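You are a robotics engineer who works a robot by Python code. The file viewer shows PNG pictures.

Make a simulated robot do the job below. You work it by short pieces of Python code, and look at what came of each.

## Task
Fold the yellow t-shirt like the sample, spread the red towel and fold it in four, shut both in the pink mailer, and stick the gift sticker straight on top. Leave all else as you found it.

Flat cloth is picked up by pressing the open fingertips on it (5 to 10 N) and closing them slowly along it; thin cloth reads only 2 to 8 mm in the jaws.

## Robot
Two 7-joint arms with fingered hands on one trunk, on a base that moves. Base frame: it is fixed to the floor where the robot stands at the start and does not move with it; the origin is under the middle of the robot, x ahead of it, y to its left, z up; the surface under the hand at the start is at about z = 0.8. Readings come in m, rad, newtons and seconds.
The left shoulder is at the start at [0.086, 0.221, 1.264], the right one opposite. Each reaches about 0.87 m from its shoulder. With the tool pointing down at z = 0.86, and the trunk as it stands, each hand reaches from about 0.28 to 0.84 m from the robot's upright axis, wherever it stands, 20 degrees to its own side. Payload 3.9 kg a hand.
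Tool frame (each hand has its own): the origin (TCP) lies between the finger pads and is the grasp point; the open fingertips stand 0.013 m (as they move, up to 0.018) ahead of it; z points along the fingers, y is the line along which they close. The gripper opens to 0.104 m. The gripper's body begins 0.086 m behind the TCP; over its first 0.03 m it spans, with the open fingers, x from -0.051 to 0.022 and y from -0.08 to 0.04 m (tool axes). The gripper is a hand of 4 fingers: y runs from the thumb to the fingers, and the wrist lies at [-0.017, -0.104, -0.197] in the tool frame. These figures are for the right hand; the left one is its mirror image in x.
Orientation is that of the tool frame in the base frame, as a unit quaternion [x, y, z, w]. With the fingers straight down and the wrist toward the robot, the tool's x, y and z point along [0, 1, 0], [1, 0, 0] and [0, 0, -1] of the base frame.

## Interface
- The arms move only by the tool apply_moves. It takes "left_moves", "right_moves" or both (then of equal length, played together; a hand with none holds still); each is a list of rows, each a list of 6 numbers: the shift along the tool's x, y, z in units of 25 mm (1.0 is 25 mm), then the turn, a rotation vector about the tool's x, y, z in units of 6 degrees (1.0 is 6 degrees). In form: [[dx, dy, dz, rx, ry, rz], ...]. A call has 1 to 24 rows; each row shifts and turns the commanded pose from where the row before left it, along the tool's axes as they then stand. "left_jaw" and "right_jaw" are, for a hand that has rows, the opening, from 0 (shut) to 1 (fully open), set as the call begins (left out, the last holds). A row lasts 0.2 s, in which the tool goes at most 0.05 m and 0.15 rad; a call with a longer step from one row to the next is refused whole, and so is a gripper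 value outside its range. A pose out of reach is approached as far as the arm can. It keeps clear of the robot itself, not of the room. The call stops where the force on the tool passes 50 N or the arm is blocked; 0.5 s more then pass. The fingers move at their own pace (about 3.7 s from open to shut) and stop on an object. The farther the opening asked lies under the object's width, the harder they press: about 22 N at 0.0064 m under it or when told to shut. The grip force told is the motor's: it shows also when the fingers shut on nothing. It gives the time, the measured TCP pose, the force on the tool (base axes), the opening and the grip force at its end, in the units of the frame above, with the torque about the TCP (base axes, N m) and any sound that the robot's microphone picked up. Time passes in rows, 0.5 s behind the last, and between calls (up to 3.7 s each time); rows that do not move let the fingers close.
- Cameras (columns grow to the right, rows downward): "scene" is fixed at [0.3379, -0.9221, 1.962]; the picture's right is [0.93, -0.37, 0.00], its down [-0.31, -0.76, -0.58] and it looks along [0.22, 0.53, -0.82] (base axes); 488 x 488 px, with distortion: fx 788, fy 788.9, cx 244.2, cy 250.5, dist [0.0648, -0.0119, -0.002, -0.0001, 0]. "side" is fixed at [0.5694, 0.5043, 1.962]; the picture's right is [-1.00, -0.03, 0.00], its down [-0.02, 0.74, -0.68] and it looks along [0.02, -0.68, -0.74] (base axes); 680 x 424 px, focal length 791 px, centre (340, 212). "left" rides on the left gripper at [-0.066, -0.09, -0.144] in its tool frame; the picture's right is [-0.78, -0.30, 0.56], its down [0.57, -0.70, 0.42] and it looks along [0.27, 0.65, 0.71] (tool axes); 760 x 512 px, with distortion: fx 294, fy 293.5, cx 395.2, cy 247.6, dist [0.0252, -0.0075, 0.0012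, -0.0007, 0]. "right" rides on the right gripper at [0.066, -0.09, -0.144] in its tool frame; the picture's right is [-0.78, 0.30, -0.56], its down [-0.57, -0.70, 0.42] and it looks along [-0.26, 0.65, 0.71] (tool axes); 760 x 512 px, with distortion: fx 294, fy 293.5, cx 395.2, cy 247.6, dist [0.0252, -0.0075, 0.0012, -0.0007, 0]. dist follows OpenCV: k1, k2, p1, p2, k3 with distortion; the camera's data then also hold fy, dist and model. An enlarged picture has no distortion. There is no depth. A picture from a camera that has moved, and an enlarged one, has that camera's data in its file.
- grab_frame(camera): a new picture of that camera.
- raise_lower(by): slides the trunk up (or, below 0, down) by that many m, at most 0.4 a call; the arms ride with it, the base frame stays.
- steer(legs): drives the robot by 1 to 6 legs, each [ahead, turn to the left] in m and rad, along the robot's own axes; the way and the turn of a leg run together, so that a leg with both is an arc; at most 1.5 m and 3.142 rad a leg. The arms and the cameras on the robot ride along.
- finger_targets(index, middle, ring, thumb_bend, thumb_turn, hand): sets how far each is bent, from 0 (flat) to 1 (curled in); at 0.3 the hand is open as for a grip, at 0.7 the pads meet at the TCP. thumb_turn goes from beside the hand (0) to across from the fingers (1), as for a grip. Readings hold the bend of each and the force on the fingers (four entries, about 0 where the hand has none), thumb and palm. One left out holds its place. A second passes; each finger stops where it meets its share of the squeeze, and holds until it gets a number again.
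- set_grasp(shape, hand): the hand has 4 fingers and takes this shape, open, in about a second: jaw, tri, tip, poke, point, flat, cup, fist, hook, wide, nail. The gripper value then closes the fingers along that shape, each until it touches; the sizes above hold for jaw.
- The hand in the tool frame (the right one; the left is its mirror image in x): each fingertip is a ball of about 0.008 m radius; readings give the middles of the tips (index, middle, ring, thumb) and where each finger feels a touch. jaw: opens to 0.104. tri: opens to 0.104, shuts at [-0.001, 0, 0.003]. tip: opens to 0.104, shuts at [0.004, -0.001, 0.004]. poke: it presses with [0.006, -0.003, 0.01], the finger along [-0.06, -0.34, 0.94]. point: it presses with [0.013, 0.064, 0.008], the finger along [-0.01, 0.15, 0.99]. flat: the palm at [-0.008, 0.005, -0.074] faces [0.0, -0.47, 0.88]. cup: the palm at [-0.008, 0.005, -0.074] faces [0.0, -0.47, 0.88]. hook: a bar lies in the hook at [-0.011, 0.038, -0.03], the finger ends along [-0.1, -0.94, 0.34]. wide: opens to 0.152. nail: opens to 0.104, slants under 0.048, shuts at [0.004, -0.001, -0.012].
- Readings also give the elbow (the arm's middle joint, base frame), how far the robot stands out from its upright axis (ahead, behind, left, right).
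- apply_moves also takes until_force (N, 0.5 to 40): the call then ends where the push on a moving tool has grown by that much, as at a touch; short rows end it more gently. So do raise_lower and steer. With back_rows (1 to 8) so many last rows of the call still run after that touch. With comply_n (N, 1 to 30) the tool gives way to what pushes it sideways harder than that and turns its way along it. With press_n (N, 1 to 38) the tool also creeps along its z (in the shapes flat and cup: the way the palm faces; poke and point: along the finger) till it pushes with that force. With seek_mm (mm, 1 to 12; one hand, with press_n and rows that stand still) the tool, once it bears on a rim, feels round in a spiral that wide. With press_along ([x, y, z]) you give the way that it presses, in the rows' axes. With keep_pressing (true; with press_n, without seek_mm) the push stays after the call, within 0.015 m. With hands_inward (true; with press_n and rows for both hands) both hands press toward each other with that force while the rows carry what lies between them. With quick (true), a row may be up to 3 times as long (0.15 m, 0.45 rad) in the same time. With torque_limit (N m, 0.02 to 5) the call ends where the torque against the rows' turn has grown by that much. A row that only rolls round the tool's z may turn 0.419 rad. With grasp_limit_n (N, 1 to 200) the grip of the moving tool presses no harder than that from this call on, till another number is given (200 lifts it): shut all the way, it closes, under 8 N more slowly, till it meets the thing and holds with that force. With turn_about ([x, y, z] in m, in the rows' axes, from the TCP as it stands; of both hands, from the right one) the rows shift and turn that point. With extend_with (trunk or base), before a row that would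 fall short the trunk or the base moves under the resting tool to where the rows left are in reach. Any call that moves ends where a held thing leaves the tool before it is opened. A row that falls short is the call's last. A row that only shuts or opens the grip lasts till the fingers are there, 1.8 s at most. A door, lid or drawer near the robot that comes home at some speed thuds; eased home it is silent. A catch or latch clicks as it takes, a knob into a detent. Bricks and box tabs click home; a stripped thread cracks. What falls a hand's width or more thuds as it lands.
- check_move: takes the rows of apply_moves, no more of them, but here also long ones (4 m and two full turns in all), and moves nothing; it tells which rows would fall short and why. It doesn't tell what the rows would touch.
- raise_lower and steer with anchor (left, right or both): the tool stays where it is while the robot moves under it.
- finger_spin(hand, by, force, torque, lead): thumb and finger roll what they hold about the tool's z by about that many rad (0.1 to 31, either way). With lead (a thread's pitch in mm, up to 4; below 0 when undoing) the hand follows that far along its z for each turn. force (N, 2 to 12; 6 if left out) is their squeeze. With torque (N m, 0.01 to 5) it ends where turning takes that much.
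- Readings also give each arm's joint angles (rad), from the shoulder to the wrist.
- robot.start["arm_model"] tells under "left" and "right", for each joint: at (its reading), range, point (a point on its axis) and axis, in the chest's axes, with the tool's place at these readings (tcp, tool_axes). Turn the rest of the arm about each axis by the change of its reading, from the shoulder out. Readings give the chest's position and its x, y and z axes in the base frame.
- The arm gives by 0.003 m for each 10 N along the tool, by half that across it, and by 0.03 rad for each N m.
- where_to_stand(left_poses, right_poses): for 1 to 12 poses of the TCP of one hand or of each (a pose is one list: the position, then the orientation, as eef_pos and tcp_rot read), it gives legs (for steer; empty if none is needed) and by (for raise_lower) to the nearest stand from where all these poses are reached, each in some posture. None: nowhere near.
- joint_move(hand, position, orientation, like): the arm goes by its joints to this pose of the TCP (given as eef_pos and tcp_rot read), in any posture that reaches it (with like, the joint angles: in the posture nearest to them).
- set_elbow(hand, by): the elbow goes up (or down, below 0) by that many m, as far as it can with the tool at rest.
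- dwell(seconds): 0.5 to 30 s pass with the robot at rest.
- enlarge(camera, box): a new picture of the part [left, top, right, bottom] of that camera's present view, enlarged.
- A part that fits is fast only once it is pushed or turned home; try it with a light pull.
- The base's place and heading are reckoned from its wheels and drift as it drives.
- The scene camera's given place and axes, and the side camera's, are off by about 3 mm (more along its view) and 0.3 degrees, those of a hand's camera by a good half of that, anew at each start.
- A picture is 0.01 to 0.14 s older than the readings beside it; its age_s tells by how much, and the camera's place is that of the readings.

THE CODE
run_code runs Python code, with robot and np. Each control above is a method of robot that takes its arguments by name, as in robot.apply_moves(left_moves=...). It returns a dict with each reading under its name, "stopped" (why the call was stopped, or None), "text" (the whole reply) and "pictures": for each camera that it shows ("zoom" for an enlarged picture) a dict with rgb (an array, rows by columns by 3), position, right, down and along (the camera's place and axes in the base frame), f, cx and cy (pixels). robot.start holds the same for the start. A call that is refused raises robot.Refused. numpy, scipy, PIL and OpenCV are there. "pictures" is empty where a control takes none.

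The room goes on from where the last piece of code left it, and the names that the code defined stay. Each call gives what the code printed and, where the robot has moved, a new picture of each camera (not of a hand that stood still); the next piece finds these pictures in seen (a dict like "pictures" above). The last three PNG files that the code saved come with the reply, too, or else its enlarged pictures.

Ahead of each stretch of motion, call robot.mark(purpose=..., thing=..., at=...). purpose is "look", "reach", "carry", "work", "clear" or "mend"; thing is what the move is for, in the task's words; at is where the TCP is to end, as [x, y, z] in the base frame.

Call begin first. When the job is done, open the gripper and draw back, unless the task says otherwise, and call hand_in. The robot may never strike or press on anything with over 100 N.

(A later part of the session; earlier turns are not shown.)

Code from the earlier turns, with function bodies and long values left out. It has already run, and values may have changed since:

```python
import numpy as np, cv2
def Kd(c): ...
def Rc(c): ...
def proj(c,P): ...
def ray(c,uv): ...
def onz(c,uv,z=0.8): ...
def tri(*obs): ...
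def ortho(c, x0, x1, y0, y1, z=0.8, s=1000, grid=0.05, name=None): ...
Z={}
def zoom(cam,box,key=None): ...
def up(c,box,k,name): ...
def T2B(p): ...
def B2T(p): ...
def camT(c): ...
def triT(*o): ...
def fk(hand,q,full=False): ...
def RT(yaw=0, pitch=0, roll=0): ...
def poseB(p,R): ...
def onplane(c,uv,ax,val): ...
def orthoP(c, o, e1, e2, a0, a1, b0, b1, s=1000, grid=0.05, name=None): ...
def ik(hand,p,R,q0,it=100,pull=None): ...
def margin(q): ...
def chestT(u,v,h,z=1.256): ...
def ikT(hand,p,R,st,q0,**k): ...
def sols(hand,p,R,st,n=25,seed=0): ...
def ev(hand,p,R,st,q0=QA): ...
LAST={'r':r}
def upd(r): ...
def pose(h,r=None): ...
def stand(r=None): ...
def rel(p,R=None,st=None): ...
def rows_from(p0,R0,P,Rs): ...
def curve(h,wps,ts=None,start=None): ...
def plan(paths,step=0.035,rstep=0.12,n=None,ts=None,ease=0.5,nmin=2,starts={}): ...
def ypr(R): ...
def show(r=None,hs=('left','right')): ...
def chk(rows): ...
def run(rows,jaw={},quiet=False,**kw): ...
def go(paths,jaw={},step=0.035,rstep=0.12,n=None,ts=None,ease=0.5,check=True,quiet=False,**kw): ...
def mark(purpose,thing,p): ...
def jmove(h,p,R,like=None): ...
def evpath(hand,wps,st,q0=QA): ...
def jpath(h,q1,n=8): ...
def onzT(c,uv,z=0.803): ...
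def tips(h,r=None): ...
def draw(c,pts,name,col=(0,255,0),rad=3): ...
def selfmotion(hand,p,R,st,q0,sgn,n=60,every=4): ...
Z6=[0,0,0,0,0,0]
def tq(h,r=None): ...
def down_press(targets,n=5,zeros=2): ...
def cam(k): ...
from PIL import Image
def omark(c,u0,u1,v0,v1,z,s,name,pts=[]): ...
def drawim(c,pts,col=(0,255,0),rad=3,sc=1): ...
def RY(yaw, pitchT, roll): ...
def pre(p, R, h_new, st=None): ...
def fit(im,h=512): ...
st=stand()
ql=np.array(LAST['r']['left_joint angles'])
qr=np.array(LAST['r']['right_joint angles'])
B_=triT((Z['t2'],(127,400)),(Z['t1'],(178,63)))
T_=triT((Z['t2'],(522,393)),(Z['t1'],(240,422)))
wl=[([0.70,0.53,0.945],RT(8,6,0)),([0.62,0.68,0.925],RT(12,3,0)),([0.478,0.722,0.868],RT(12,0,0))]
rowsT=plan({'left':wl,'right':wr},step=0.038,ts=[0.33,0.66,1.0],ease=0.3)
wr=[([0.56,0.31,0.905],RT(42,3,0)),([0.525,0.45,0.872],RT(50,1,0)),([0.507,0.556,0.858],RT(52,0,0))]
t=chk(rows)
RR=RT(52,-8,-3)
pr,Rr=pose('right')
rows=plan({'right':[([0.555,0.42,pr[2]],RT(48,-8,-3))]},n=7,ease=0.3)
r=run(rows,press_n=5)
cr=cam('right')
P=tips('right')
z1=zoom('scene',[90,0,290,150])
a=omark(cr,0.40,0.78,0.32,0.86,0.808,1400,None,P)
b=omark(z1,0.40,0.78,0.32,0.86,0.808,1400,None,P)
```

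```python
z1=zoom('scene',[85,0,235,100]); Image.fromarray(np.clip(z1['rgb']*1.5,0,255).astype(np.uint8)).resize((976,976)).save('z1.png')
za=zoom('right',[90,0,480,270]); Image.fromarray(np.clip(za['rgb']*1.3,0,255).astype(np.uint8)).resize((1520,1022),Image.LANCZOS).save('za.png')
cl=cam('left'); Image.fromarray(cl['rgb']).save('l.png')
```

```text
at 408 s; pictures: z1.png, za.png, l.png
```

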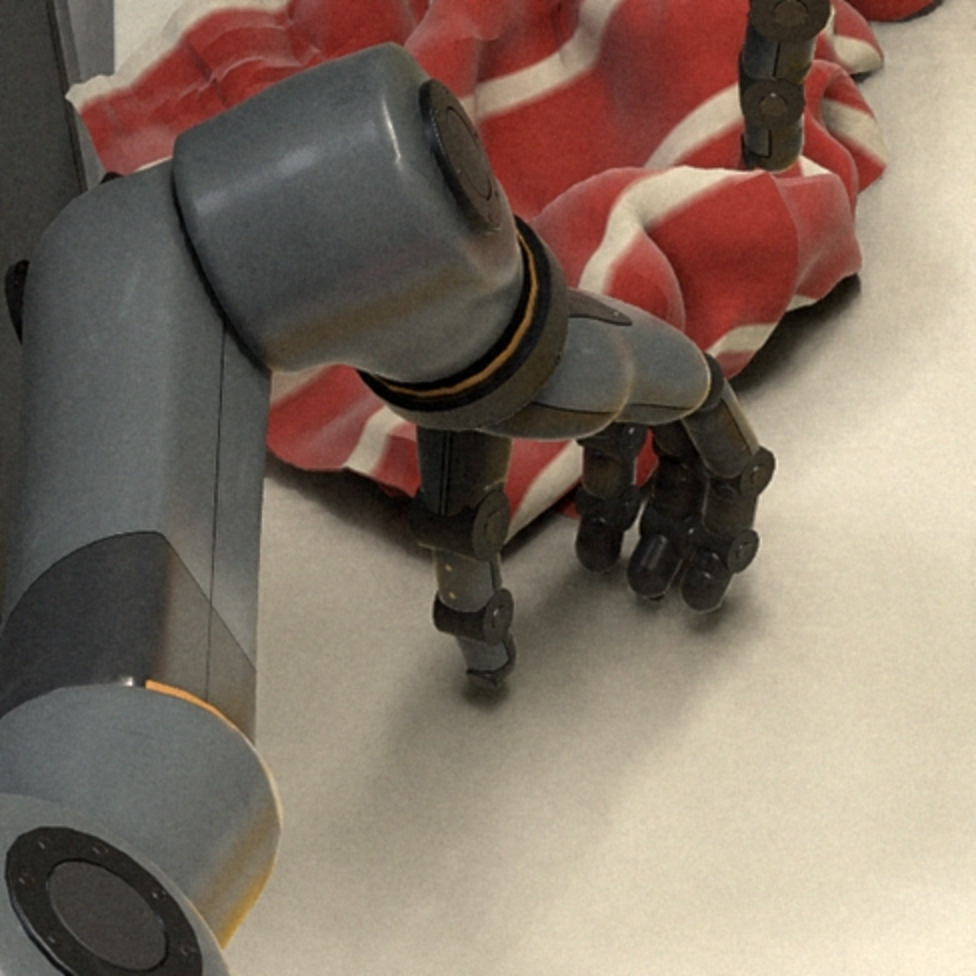

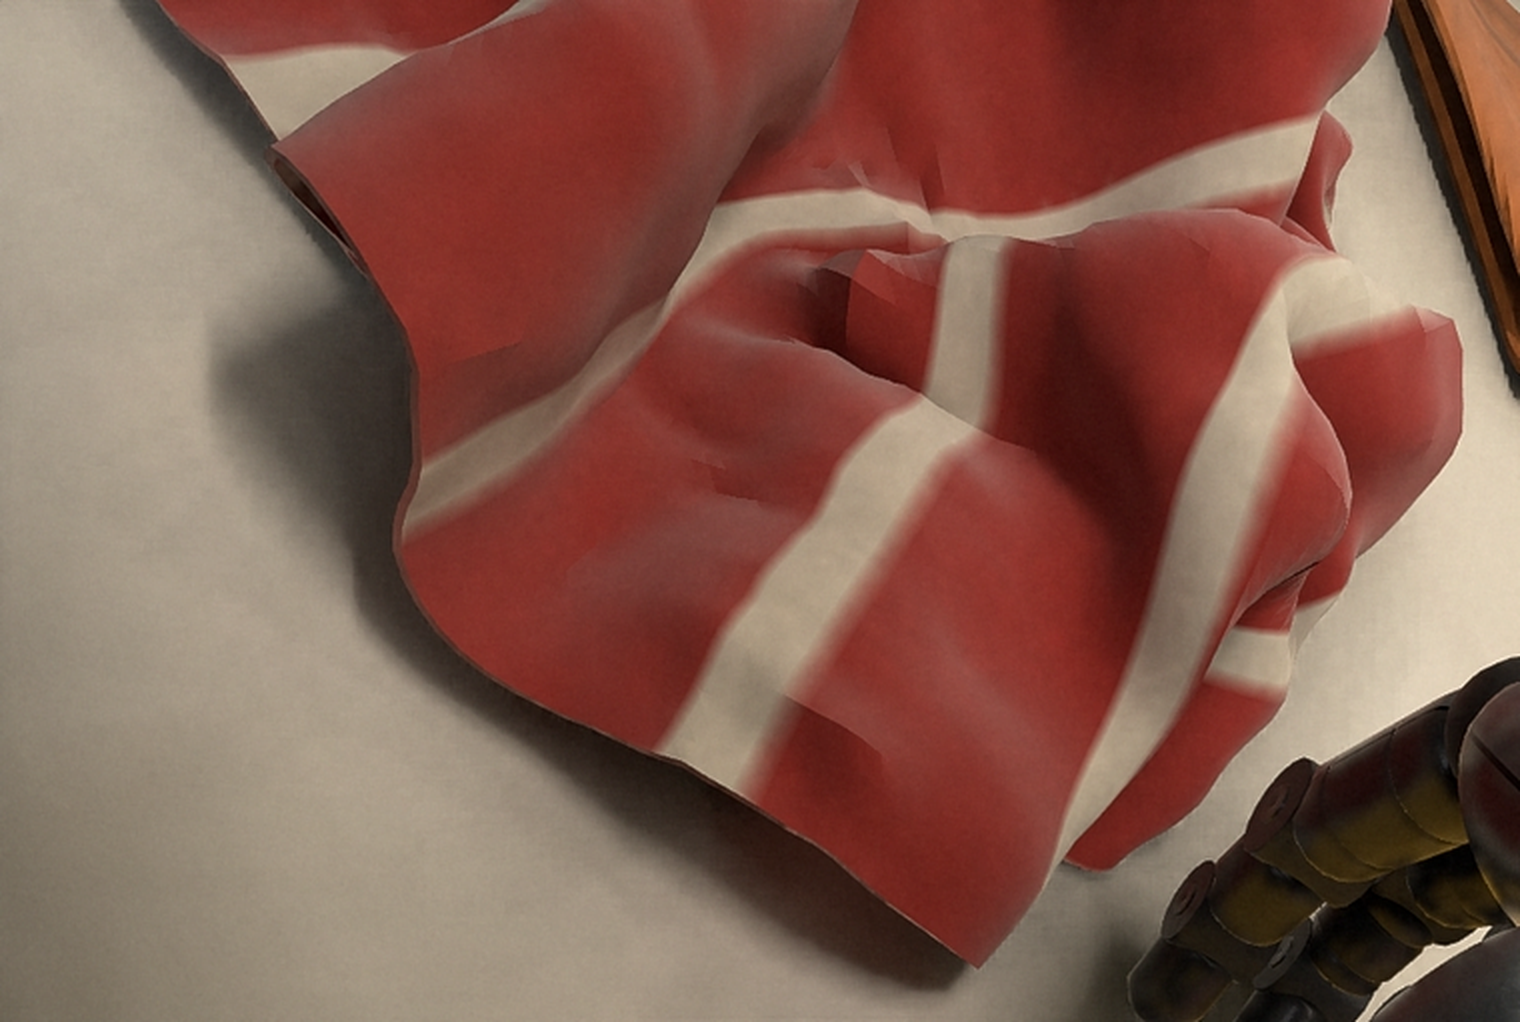

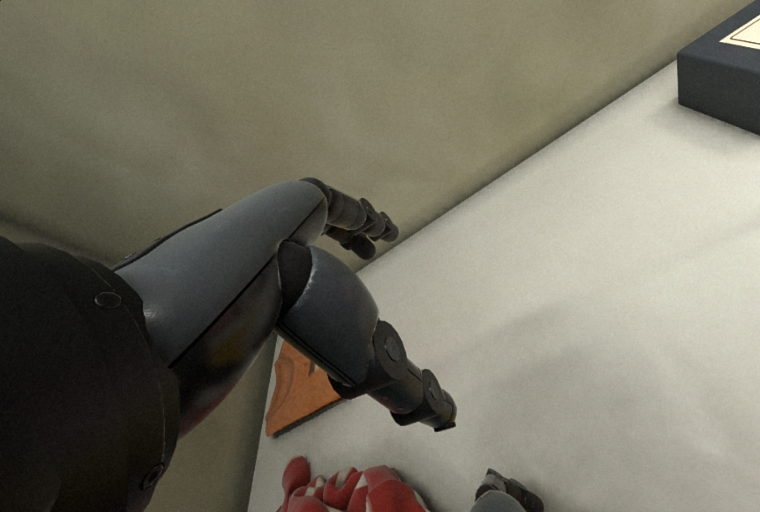

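```python
print(triT((za,(978/2,965/2)),(z1,(507/2,541/2))))
print(triT((za,(700/2,772/2)),(z1,(358/2,472/2))))
print(onzT(za,[(978/2,965/2),(700/2,772/2),(400/2,550/2),(1100/2,868/2)],0.815).round(3))
print(onzT(z1,[(66/2,95/2)],0.805).round(3))
st=stand(); qr=np.array(LAST['r']['right_joint angles'])
print(ev('right',[0.53,0.475,0.82],RT(48,25,0),st,qr))
```

```text
(array([0.5408, 0.4594, 0.8037]), [0.001, 0.001])
(array([0.4961, 0.4879, 0.8135]), [0.0007, 0.0007])
[[0.534 0.456 0.815]
 [0.496 0.488 0.815]
 [0.463 0.518 0.815]
 [0.561 0.472 0.815]]
[[0.401 0.699 0.805]]
e0.000 m0.65 j2 axis0.25 elb[0.27 0.02 0.97] q[ 0.2  0.3 -1.2  1.6 -0.5 -0.6  0.9]
at 408 s; pictures: none, as the robot has not moved
```

```python
RR=RT(48,16,0)
mark('mend','red towel',[0.535,0.48,0.82])
r=go({'right':[([0.545,0.425,0.85],RT(48,2,-1)),([0.53,0.462,0.862],RT(48,13,0)),([0.529,0.473,0.832],RR)]},n=7,ease=0.2,quiet=True,jaw={'right':0.48})
r=down_press({'right':([0.529,0.473,0.8215],RR)},n=3,zeros=1)
print(r['stopped'],pose('right')[0],tq('right'),tips('right').round(3))
cr0=cam('right')
pr,Rr=pose('right')
rows=plan({'right':[(pr+[0.008,0.009,-0.004],Rr)]},n=6,ease=0)
r=run(rows,jaw={'right':0.15},press_n=3,quiet=True)
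show(r,('right',)); print(tips('right').round(3))
cr=cam('right')
Image.fromarray(np.hstack([cr0['rgb'],cr['rgb']])).save('r.png')
z1=zoom('scene',[85,0,235,100]); Image.fromarray(np.clip(z1['rgb']*1.5,0,255).astype(np.uint8)).resize((976,976)).save('z1.png')
```

```text
None [0.5292 0.4745 0.8212] (array([-0.59,  0.51, -4.53]), array([ 0.189,  0.055, -0.057])) [[0.544 0.505 0.826]
 [0.559 0.491 0.826]
 [0.574 0.477 0.829]
 [0.508 0.451 0.809]]
right [0.5373 0.4833 0.8153] (np.float64(48.0), array([ 0.18 ,  0.202, -0.963])) F [ 0.2 -0.3  0.8] w 0.0108 g 2.0 ff [0.0, 0.0, 0.1, 0.0, 0.1, 0.0] elb [0.36 0.02 1.02] q [ 0.58  0.3  -1.45  1.64 -0.19 -0.76  1.07]
   right joints allow a turn about the tool's z of : [0.873, -1.222]
t 415.9 stand [ 0.121  0.289 -0.156  1.252]
[[0.537 0.495 0.816]
 [0.554 0.484 0.815]
 [0.565 0.468 0.818]
 [0.532 0.48  0.812]]
at 418 s; pictures: scene, right, side, r.png, z1.png
```

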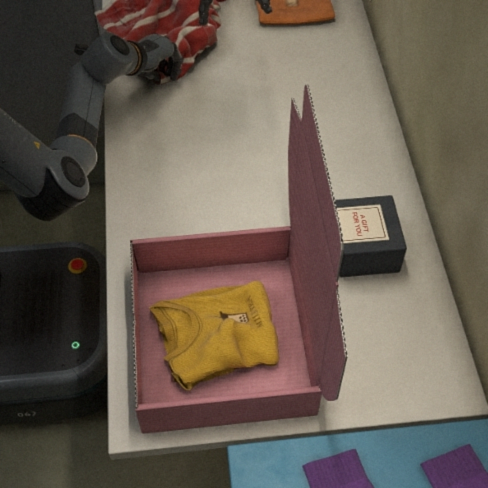

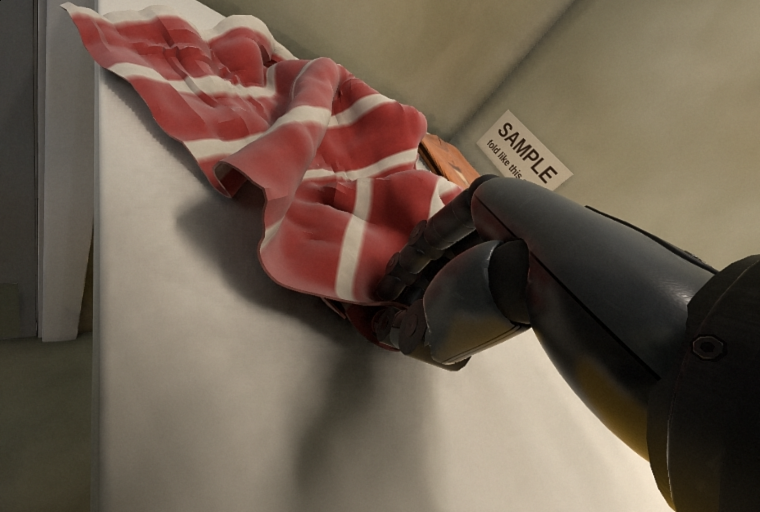

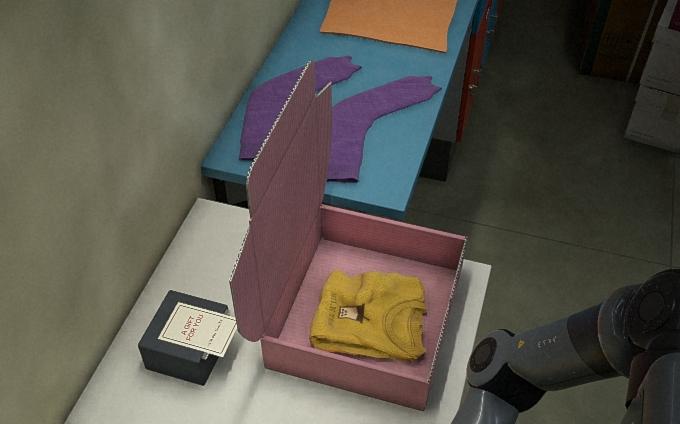

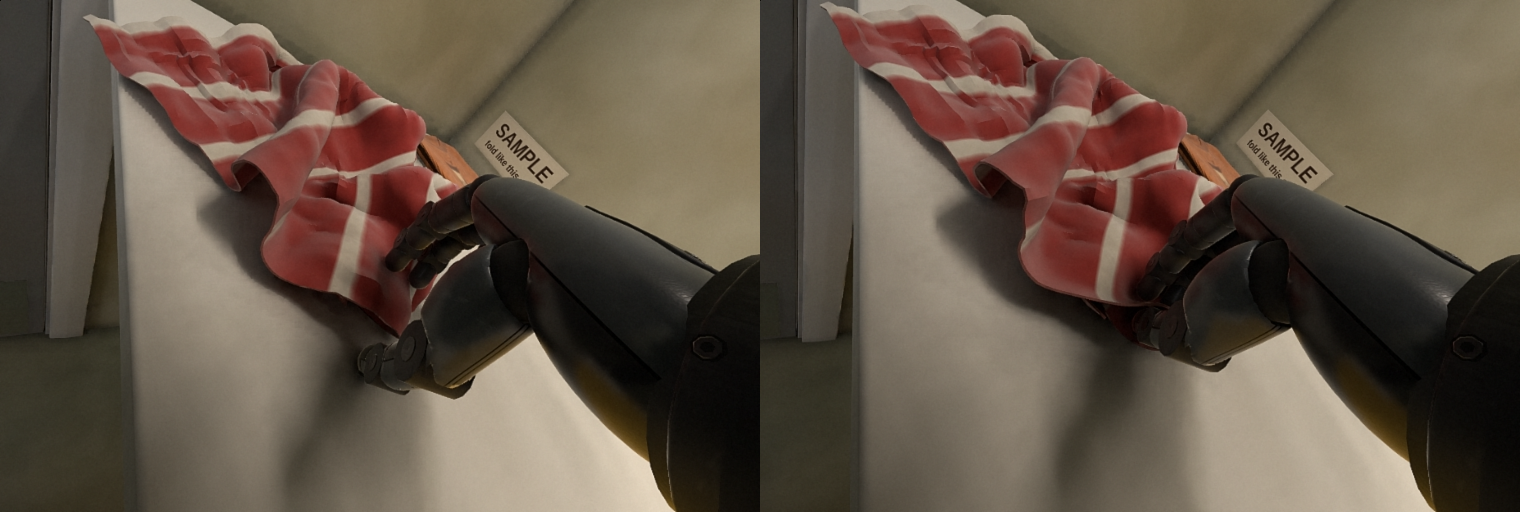

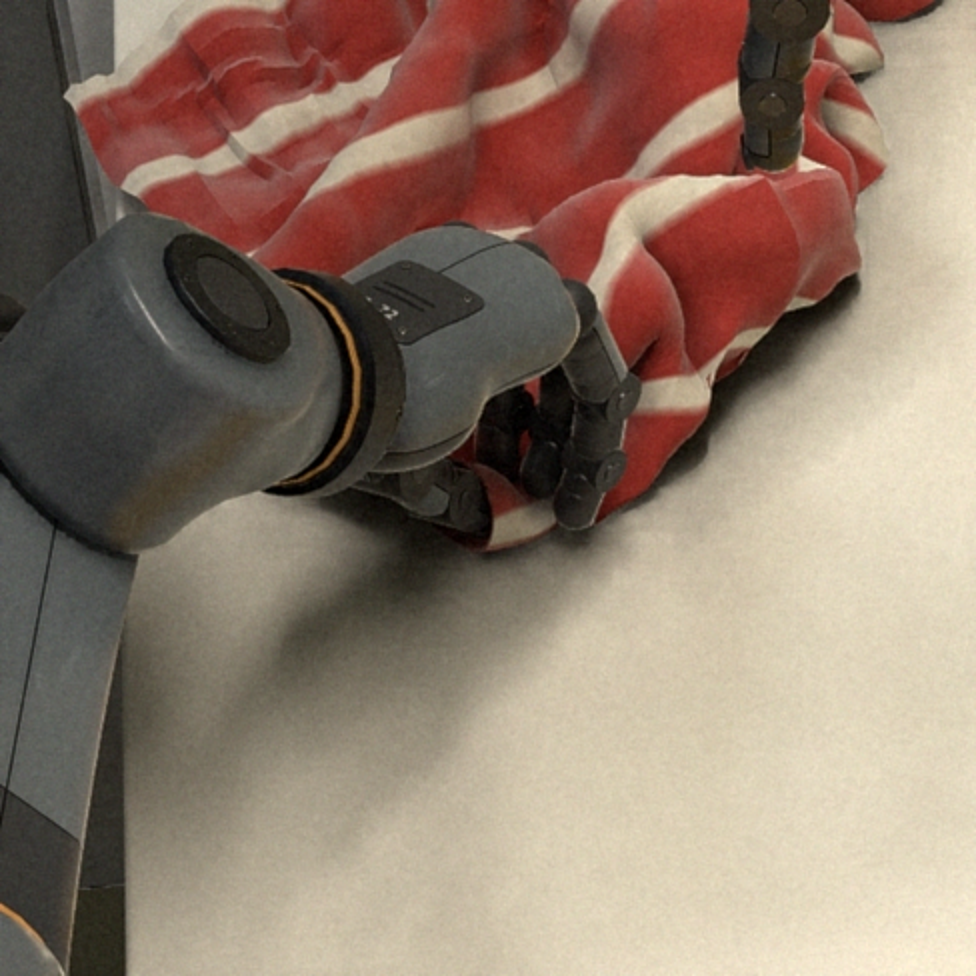

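```python
pr,Rr=pose('right')
mark('work','red towel',[0.60,0.30,0.93])
rows=plan({'right':[(pr+[0,0,0.012],Rr),([0.555,0.43,0.885],RT(45,14,0)),([0.60,0.30,0.925],RT(35,10,0))],
           'left':[([0.70,0.42,1.025],RT(4,10,0)),([0.735,0.47,1.01],RT(2,10,0)),([0.75,0.50,1.0],RT(0,10,0))]},step=0.028,ts=[0.15,0.52,1.0],ease=0.3)
rows={h:[Z6]*2+v for h,v in rows.items()}
t=chk(rows); print(t)
if 'would fall short' not in t:
    r=run(rows,jaw={'right':0.0,'left':0.5})
    cr=cam('right'); cl=cam('left')
    Image.fromarray(np.hstack([cl['rgb'],cr['rgb']])).save('r.png')
    z1=zoom('scene',[85,0,265,160]); Image.fromarray(np.clip(z1['rgb']*1.4,0,255).astype(np.uint8)).resize((976,976)).save('z1.png')
```

```text
every row is in reach
left [0.7498 0.4993 0.9997] (np.float64(-0.2), array([ 0.173,  0.001, -0.985])) F [0.6 0.1 0.4] w 0.0515 g 0.1 ff [0.0, 0.0, 0.0, 0.0, 0.0, 0.1] elb [0.36 0.76 1.22] q [ 0.89  1.28 -1.17  2.04  0.51 -0.96  1.33]
right [0.6003 0.2995 0.9248] (np.float64(35.2), array([ 0.146,  0.1  , -0.984])) F [ 0.2 -0.1  0.1] w 0.0017 g 22.4 ff [0.1, 0.0, 0.2, 0.1, 0.0, 0.1] elb [ 0.36 -0.11  1.1 ] q [ 0.63  0.84 -1.21  2.18  0.2  -0.98  0.99]
   left joints allow a turn about the tool's z of : [0.698, -1.92]
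   right joints allow a turn about the tool's z of : [1.571, -0.873]
t 423.9 stand [ 0.121  0.289 -0.156  1.252]
at 424 s; pictures: scene, right, left, side, r.png, z1.png
```

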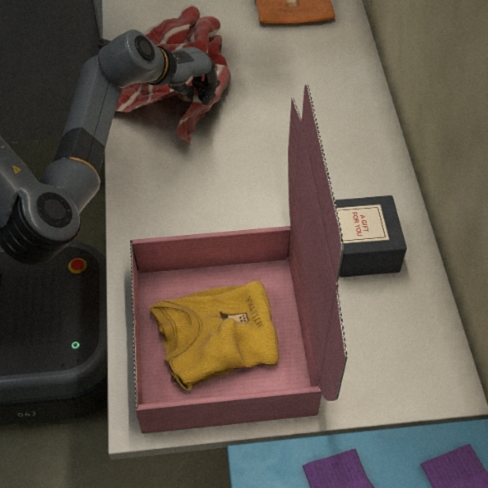

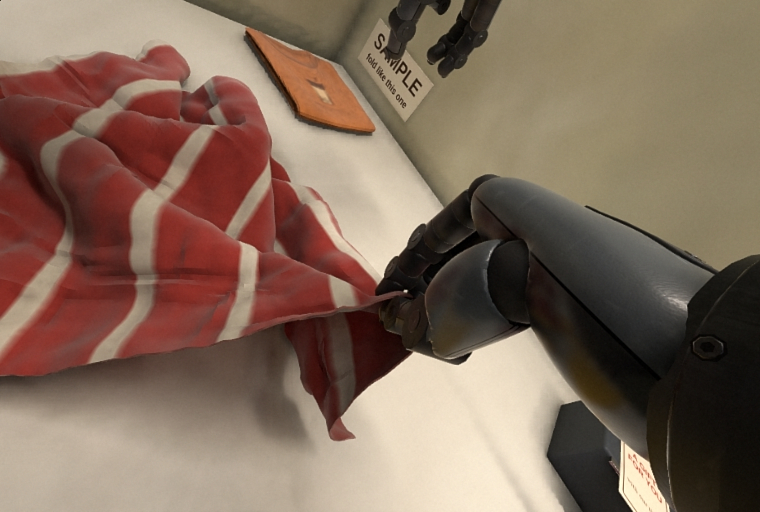

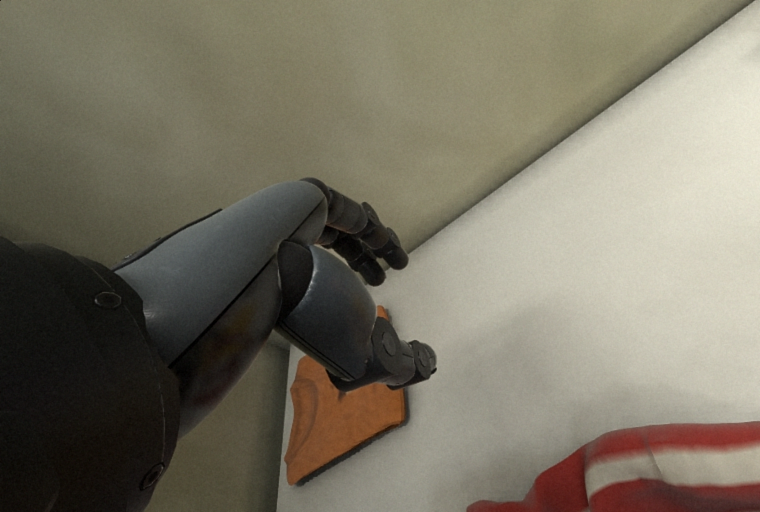

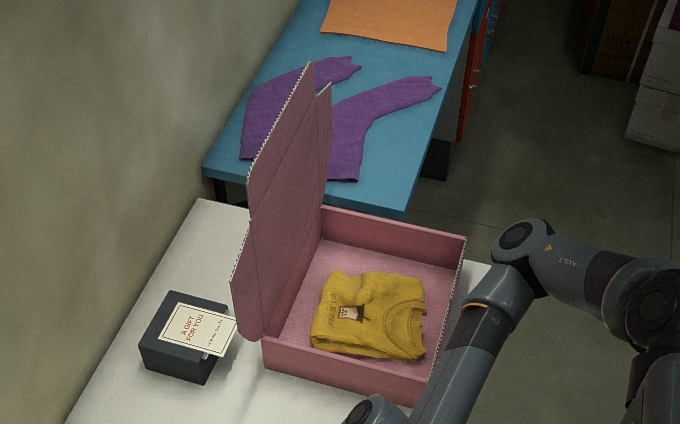

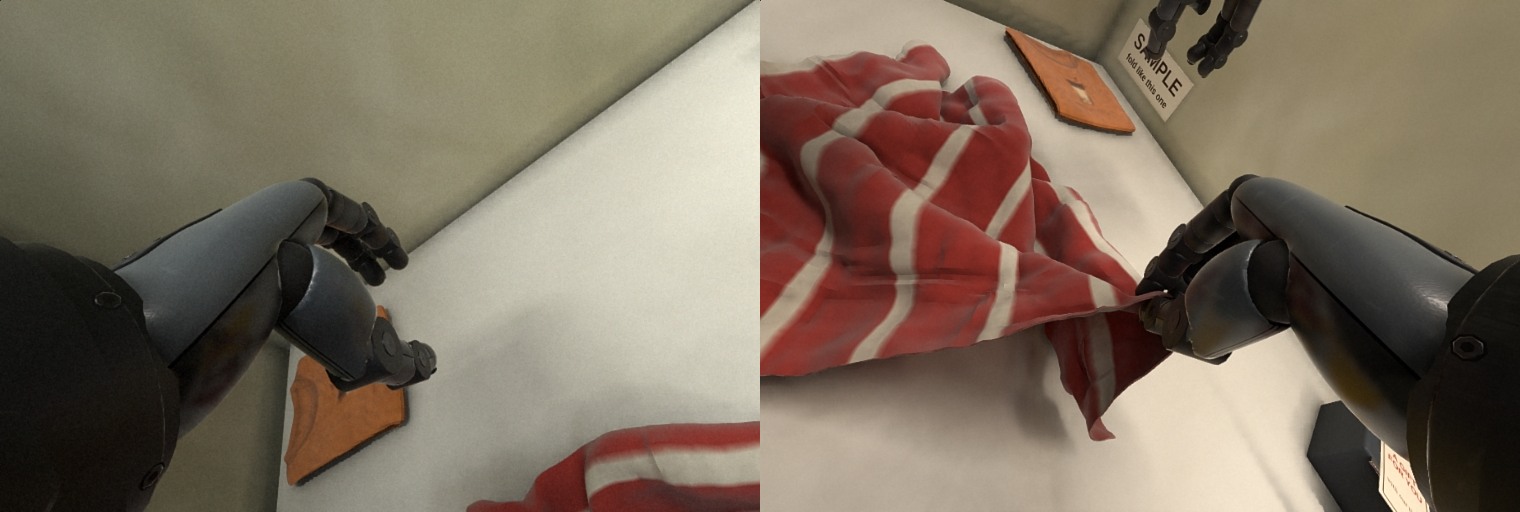

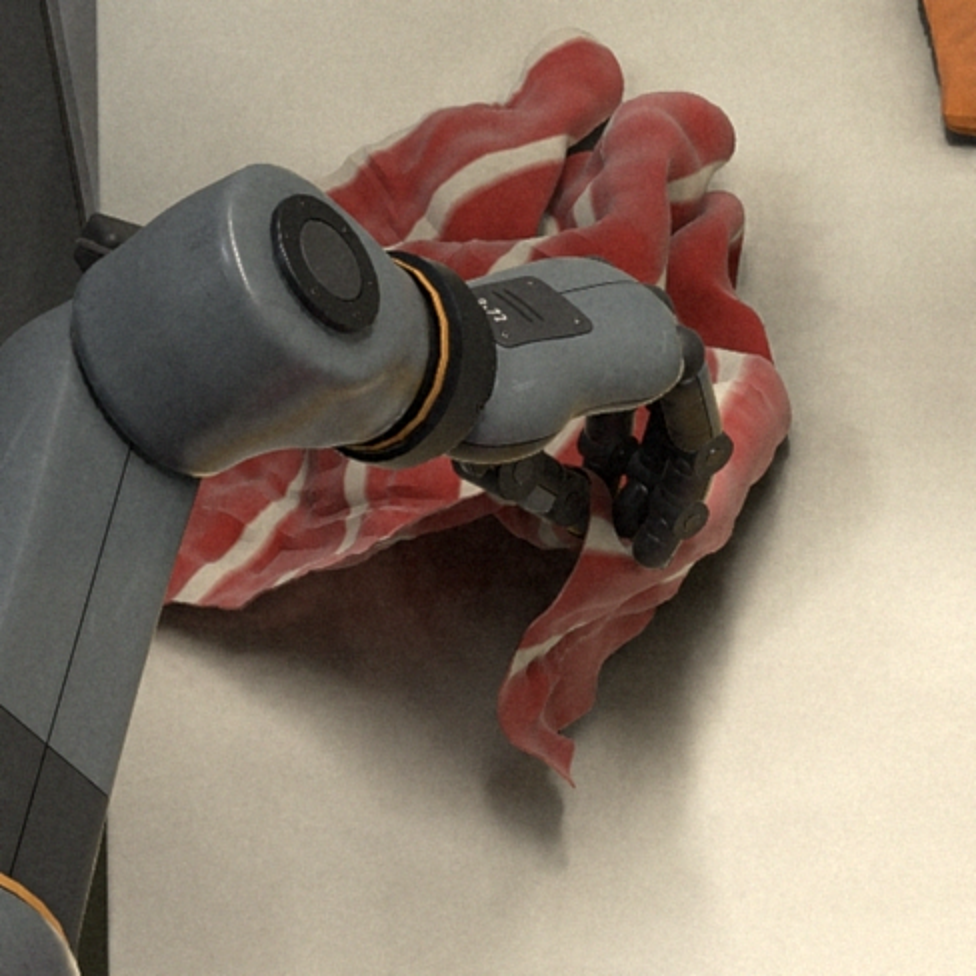

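```python
print('A',triT((cr,(354,437)),(z1,(574/2,786/2))))
for a,b in (((222,340),(465,500)),((95,361),(338,553)),((0,350),(275,583))):
    print(triT((cr,a),(z1,(b[0]/2,b[1]/2))))
print(onzT(z1,[(180/2,602/2),(240/2,608/2),(580/2,30/2),(340/2,175/2),(790/2,430/2)],0.81).round(3))
za=zoom('right',[0,0,420,460]); Image.fromarray(za['rgb']).save('za.png')
omark(cr,0.36,0.78,0.2,0.75,0.815,1400,'o1.png')
```

```text
A (array([0.5871, 0.2408, 0.8445]), [0.0007, 0.0007])
(array([0.5429, 0.3373, 0.8799]), [0.0168, 0.0168])
(array([0.497 , 0.352 , 0.8533]), [0.0126, 0.0126])
(array([0.4704, 0.3835, 0.8138]), [0.0123, 0.0123])
[[0.447 0.382 0.81 ]
 [0.469 0.376 0.81 ]
 [0.62  0.7   0.81 ]
 [0.516 0.619 0.81 ]
 [0.683 0.449 0.81 ]]
at 424 s; pictures: za.png, o1.png
```

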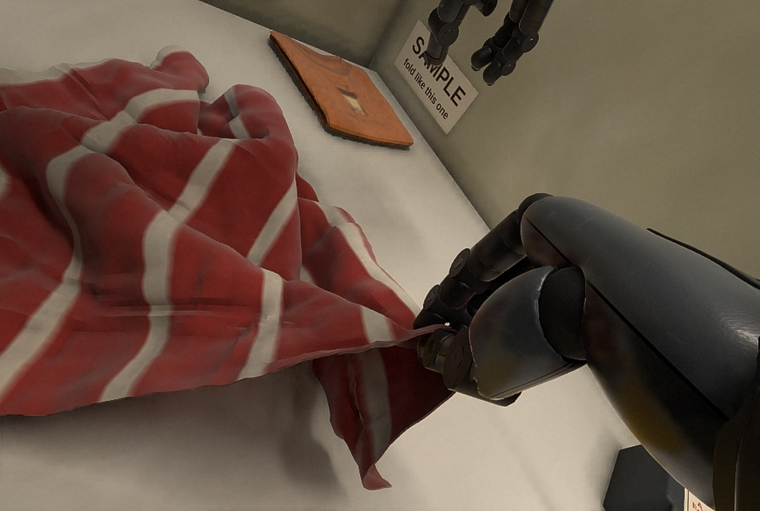

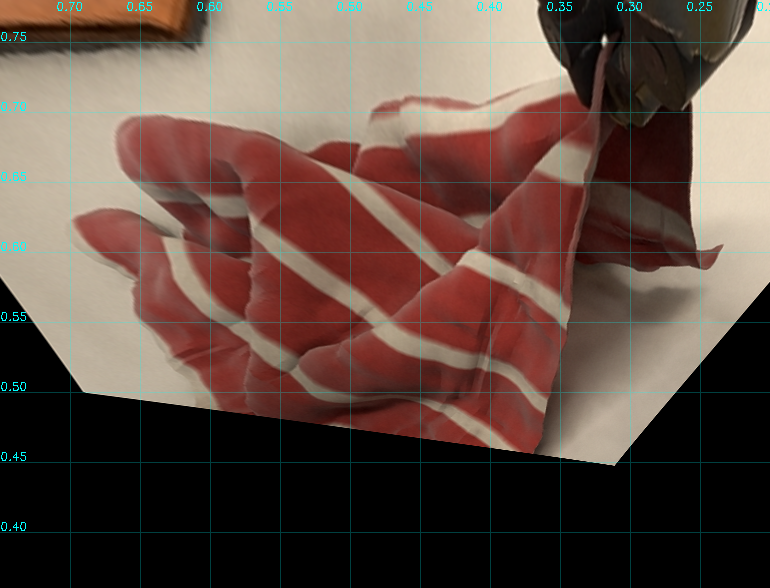

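```python
mark('work','red towel',[0.68,0.24,0.83])
paths={'right':[([0.655,0.265,0.915],RT(38,12,0)),([0.69,0.235,0.885],RT(40,14,0)),([0.685,0.238,0.835],RT(40,18,0))]}
r=go(paths,step=0.025,ease=0.4)
cr=cam('right')
z1=zoom('scene',[85,20,325,220]); Image.fromarray(np.clip(z1['rgb']*1.3,0,255).astype(np.uint8)).resize((976,976)).save('z1.png')
a=omark(cr,0.36,0.86,0.05,0.72,0.81,1100,None); b=omark(z1,0.36,0.86,0.05,0.72,0.81,1100,None)
Image.fromarray(np.hstack([a,b])).save('o2.png')
```

```text
left [0.7499 0.4997 0.9997] (np.float64(-0.2), array([ 0.173,  0.001, -0.985])) F [0.4 0.  0.2] w 0.0515 g 0.1 ff [0.0, 0.1, 0.0, 0.1, 0.0, 0.0] elb [0.36 0.76 1.22] q [ 0.89  1.28 -1.17  2.04  0.51 -0.96  1.33]
right [0.685  0.2379 0.8348] (np.float64(40.1), array([ 0.238,  0.203, -0.95 ])) F [ 0.1 -0.4  0.8] w 0.0017 g 22.1 ff [0.0, 0.0, 0.0, 0.0, 0.1, 0.0] elb [ 0.33 -0.12  1.07] q [ 0.48  0.82 -1.11  1.76  0.18 -0.41  0.77]
   right joints allow a turn about the tool's z of : [1.745, -5.585]
t 426.5 stand [ 0.121  0.289 -0.156  1.252]
at 427 s; pictures: scene, right, side, z1.png, o2.png
```

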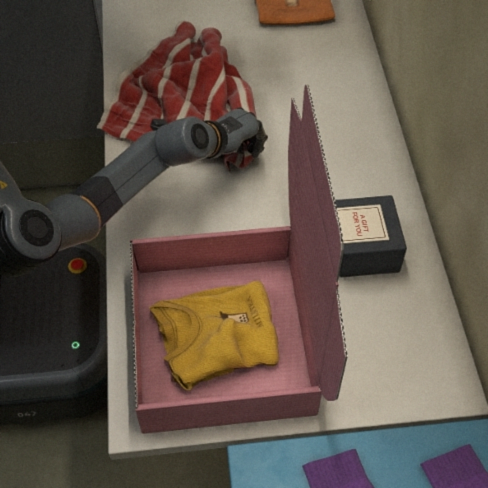

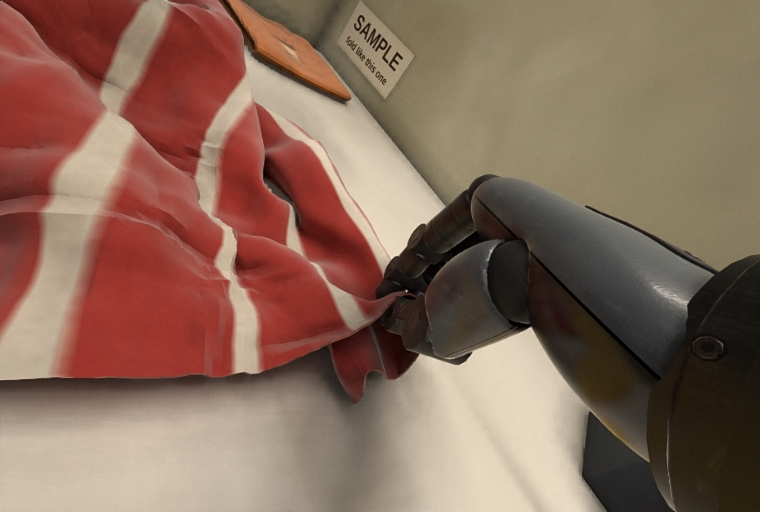

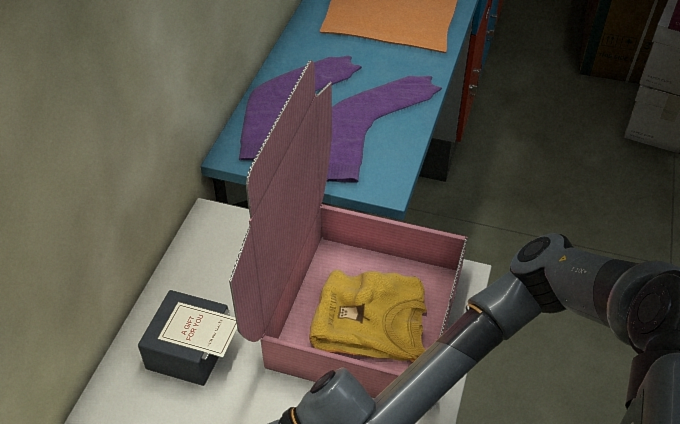

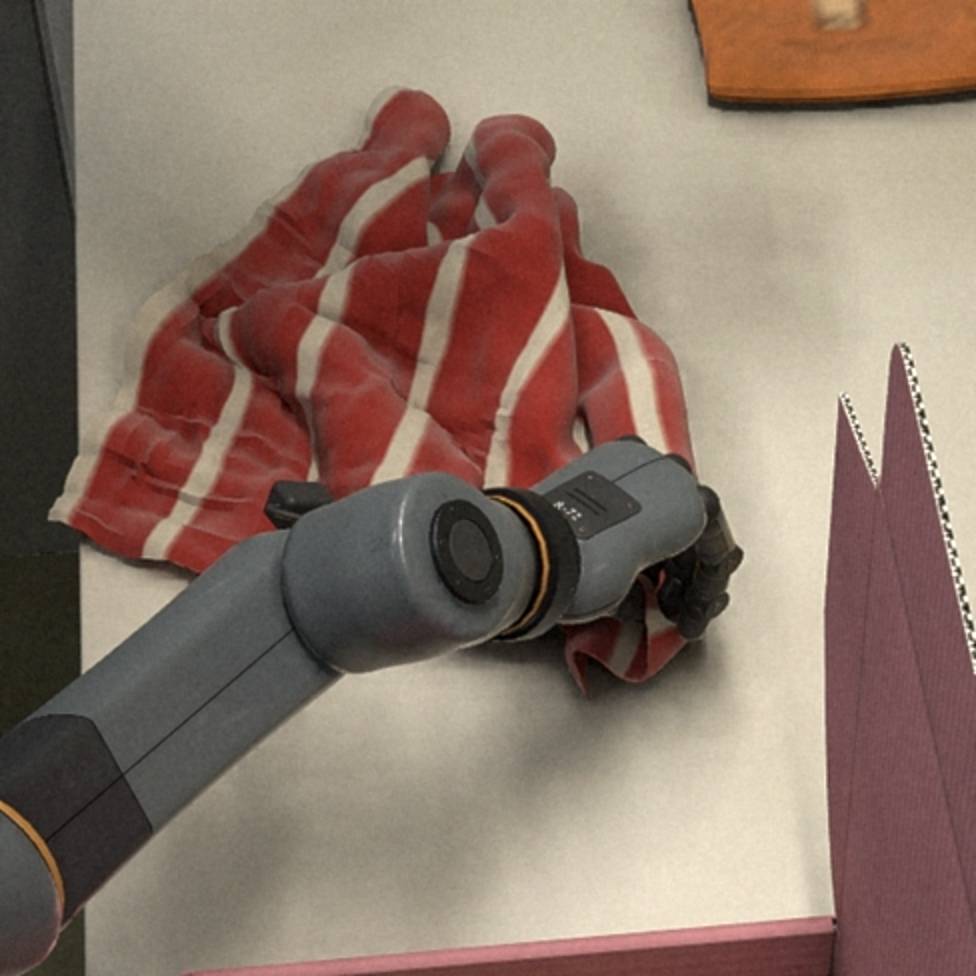

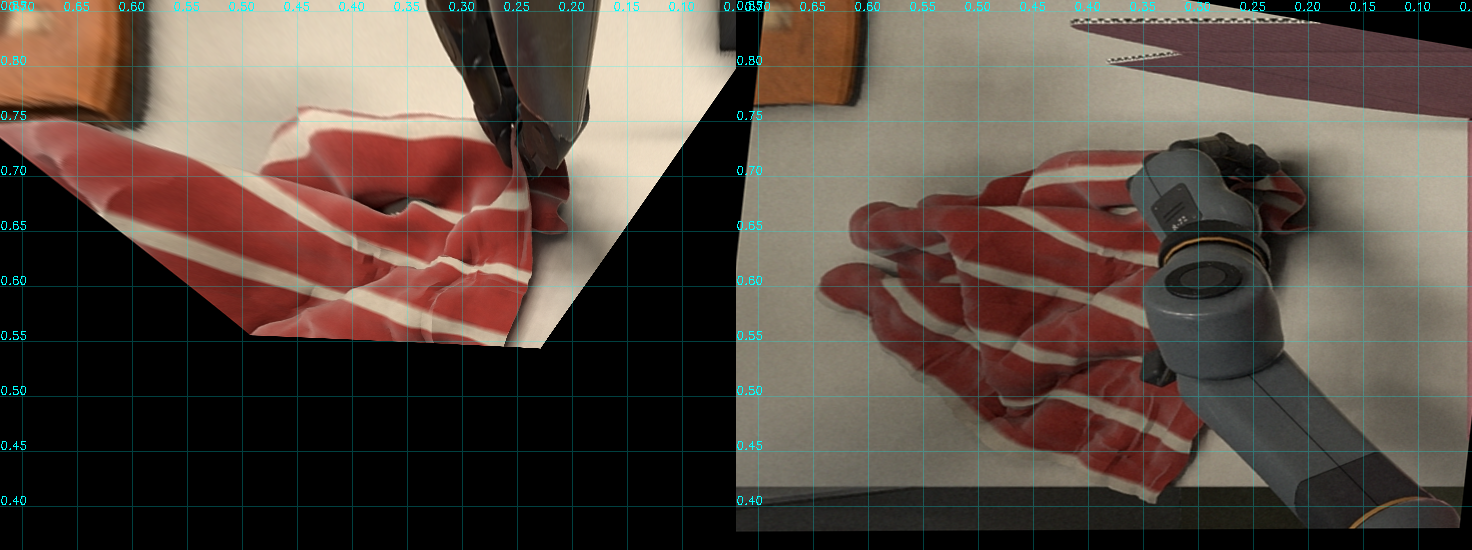

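```python
pr,Rr=pose('right')
mark('clear','red towel',[0.665,0.19,0.885])
paths={'right':[(pr+[-0.006,-0.006,0.003],Rr),(pr+[-0.018,-0.03,0.02],RT(40,14,0)),([0.665,0.19,0.885],RT(40,10,0))]}
r=go(paths,n=9,ts=[0.35,0.68,1.0],ease=0.1,jaw={'right':0.48})
cr=cam('right')
z1=zoom('scene',[85,20,325,220]); Image.fromarray(np.clip(z1['rgb']*1.3,0,255).astype(np.uint8)).resize((976,976)).save('z1.png')
P=tips('right')
a=omark(cr,0.36,0.86,0.05,0.72,0.81,1100,None,P); b=omark(z1,0.36,0.86,0.05,0.72,0.81,1100,None,P)
Image.fromarray(np.hstack([a,b])).save('o2.png')
Image.fromarray(cr['rgb']).resize((1520,1024),Image.LANCZOS).save('r.png')
```

```text
left [0.75   0.4997 0.9996] (np.float64(-0.2), array([ 0.173,  0.001, -0.985])) F [0.5 0.  0.1] w 0.0515 g 0.0 ff [0.1, 0.0, 0.1, 0.0, 0.0, 0.0] elb [0.36 0.76 1.22] q [ 0.89  1.28 -1.17  2.04  0.51 -0.96  1.33]
right [0.6644 0.1902 0.8853] (np.float64(39.9), array([ 0.131,  0.105, -0.986])) F [ 0.2 -0.   0.4] w 0.0498 g 0.0 ff [0.0, 0.0, 0.0, 0.0, 0.0, 0.0] elb [ 0.35 -0.16  1.15] q [ 0.67  1.1  -1.22  2.01  0.47 -0.55  0.76]
   right joints allow a turn about the tool's z of : [2.094, -0.349]
t 428.9 stand [ 0.121  0.289 -0.156  1.252]
at 429 s; pictures: scene, right, side, z1.png, o2.png, r.png
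```

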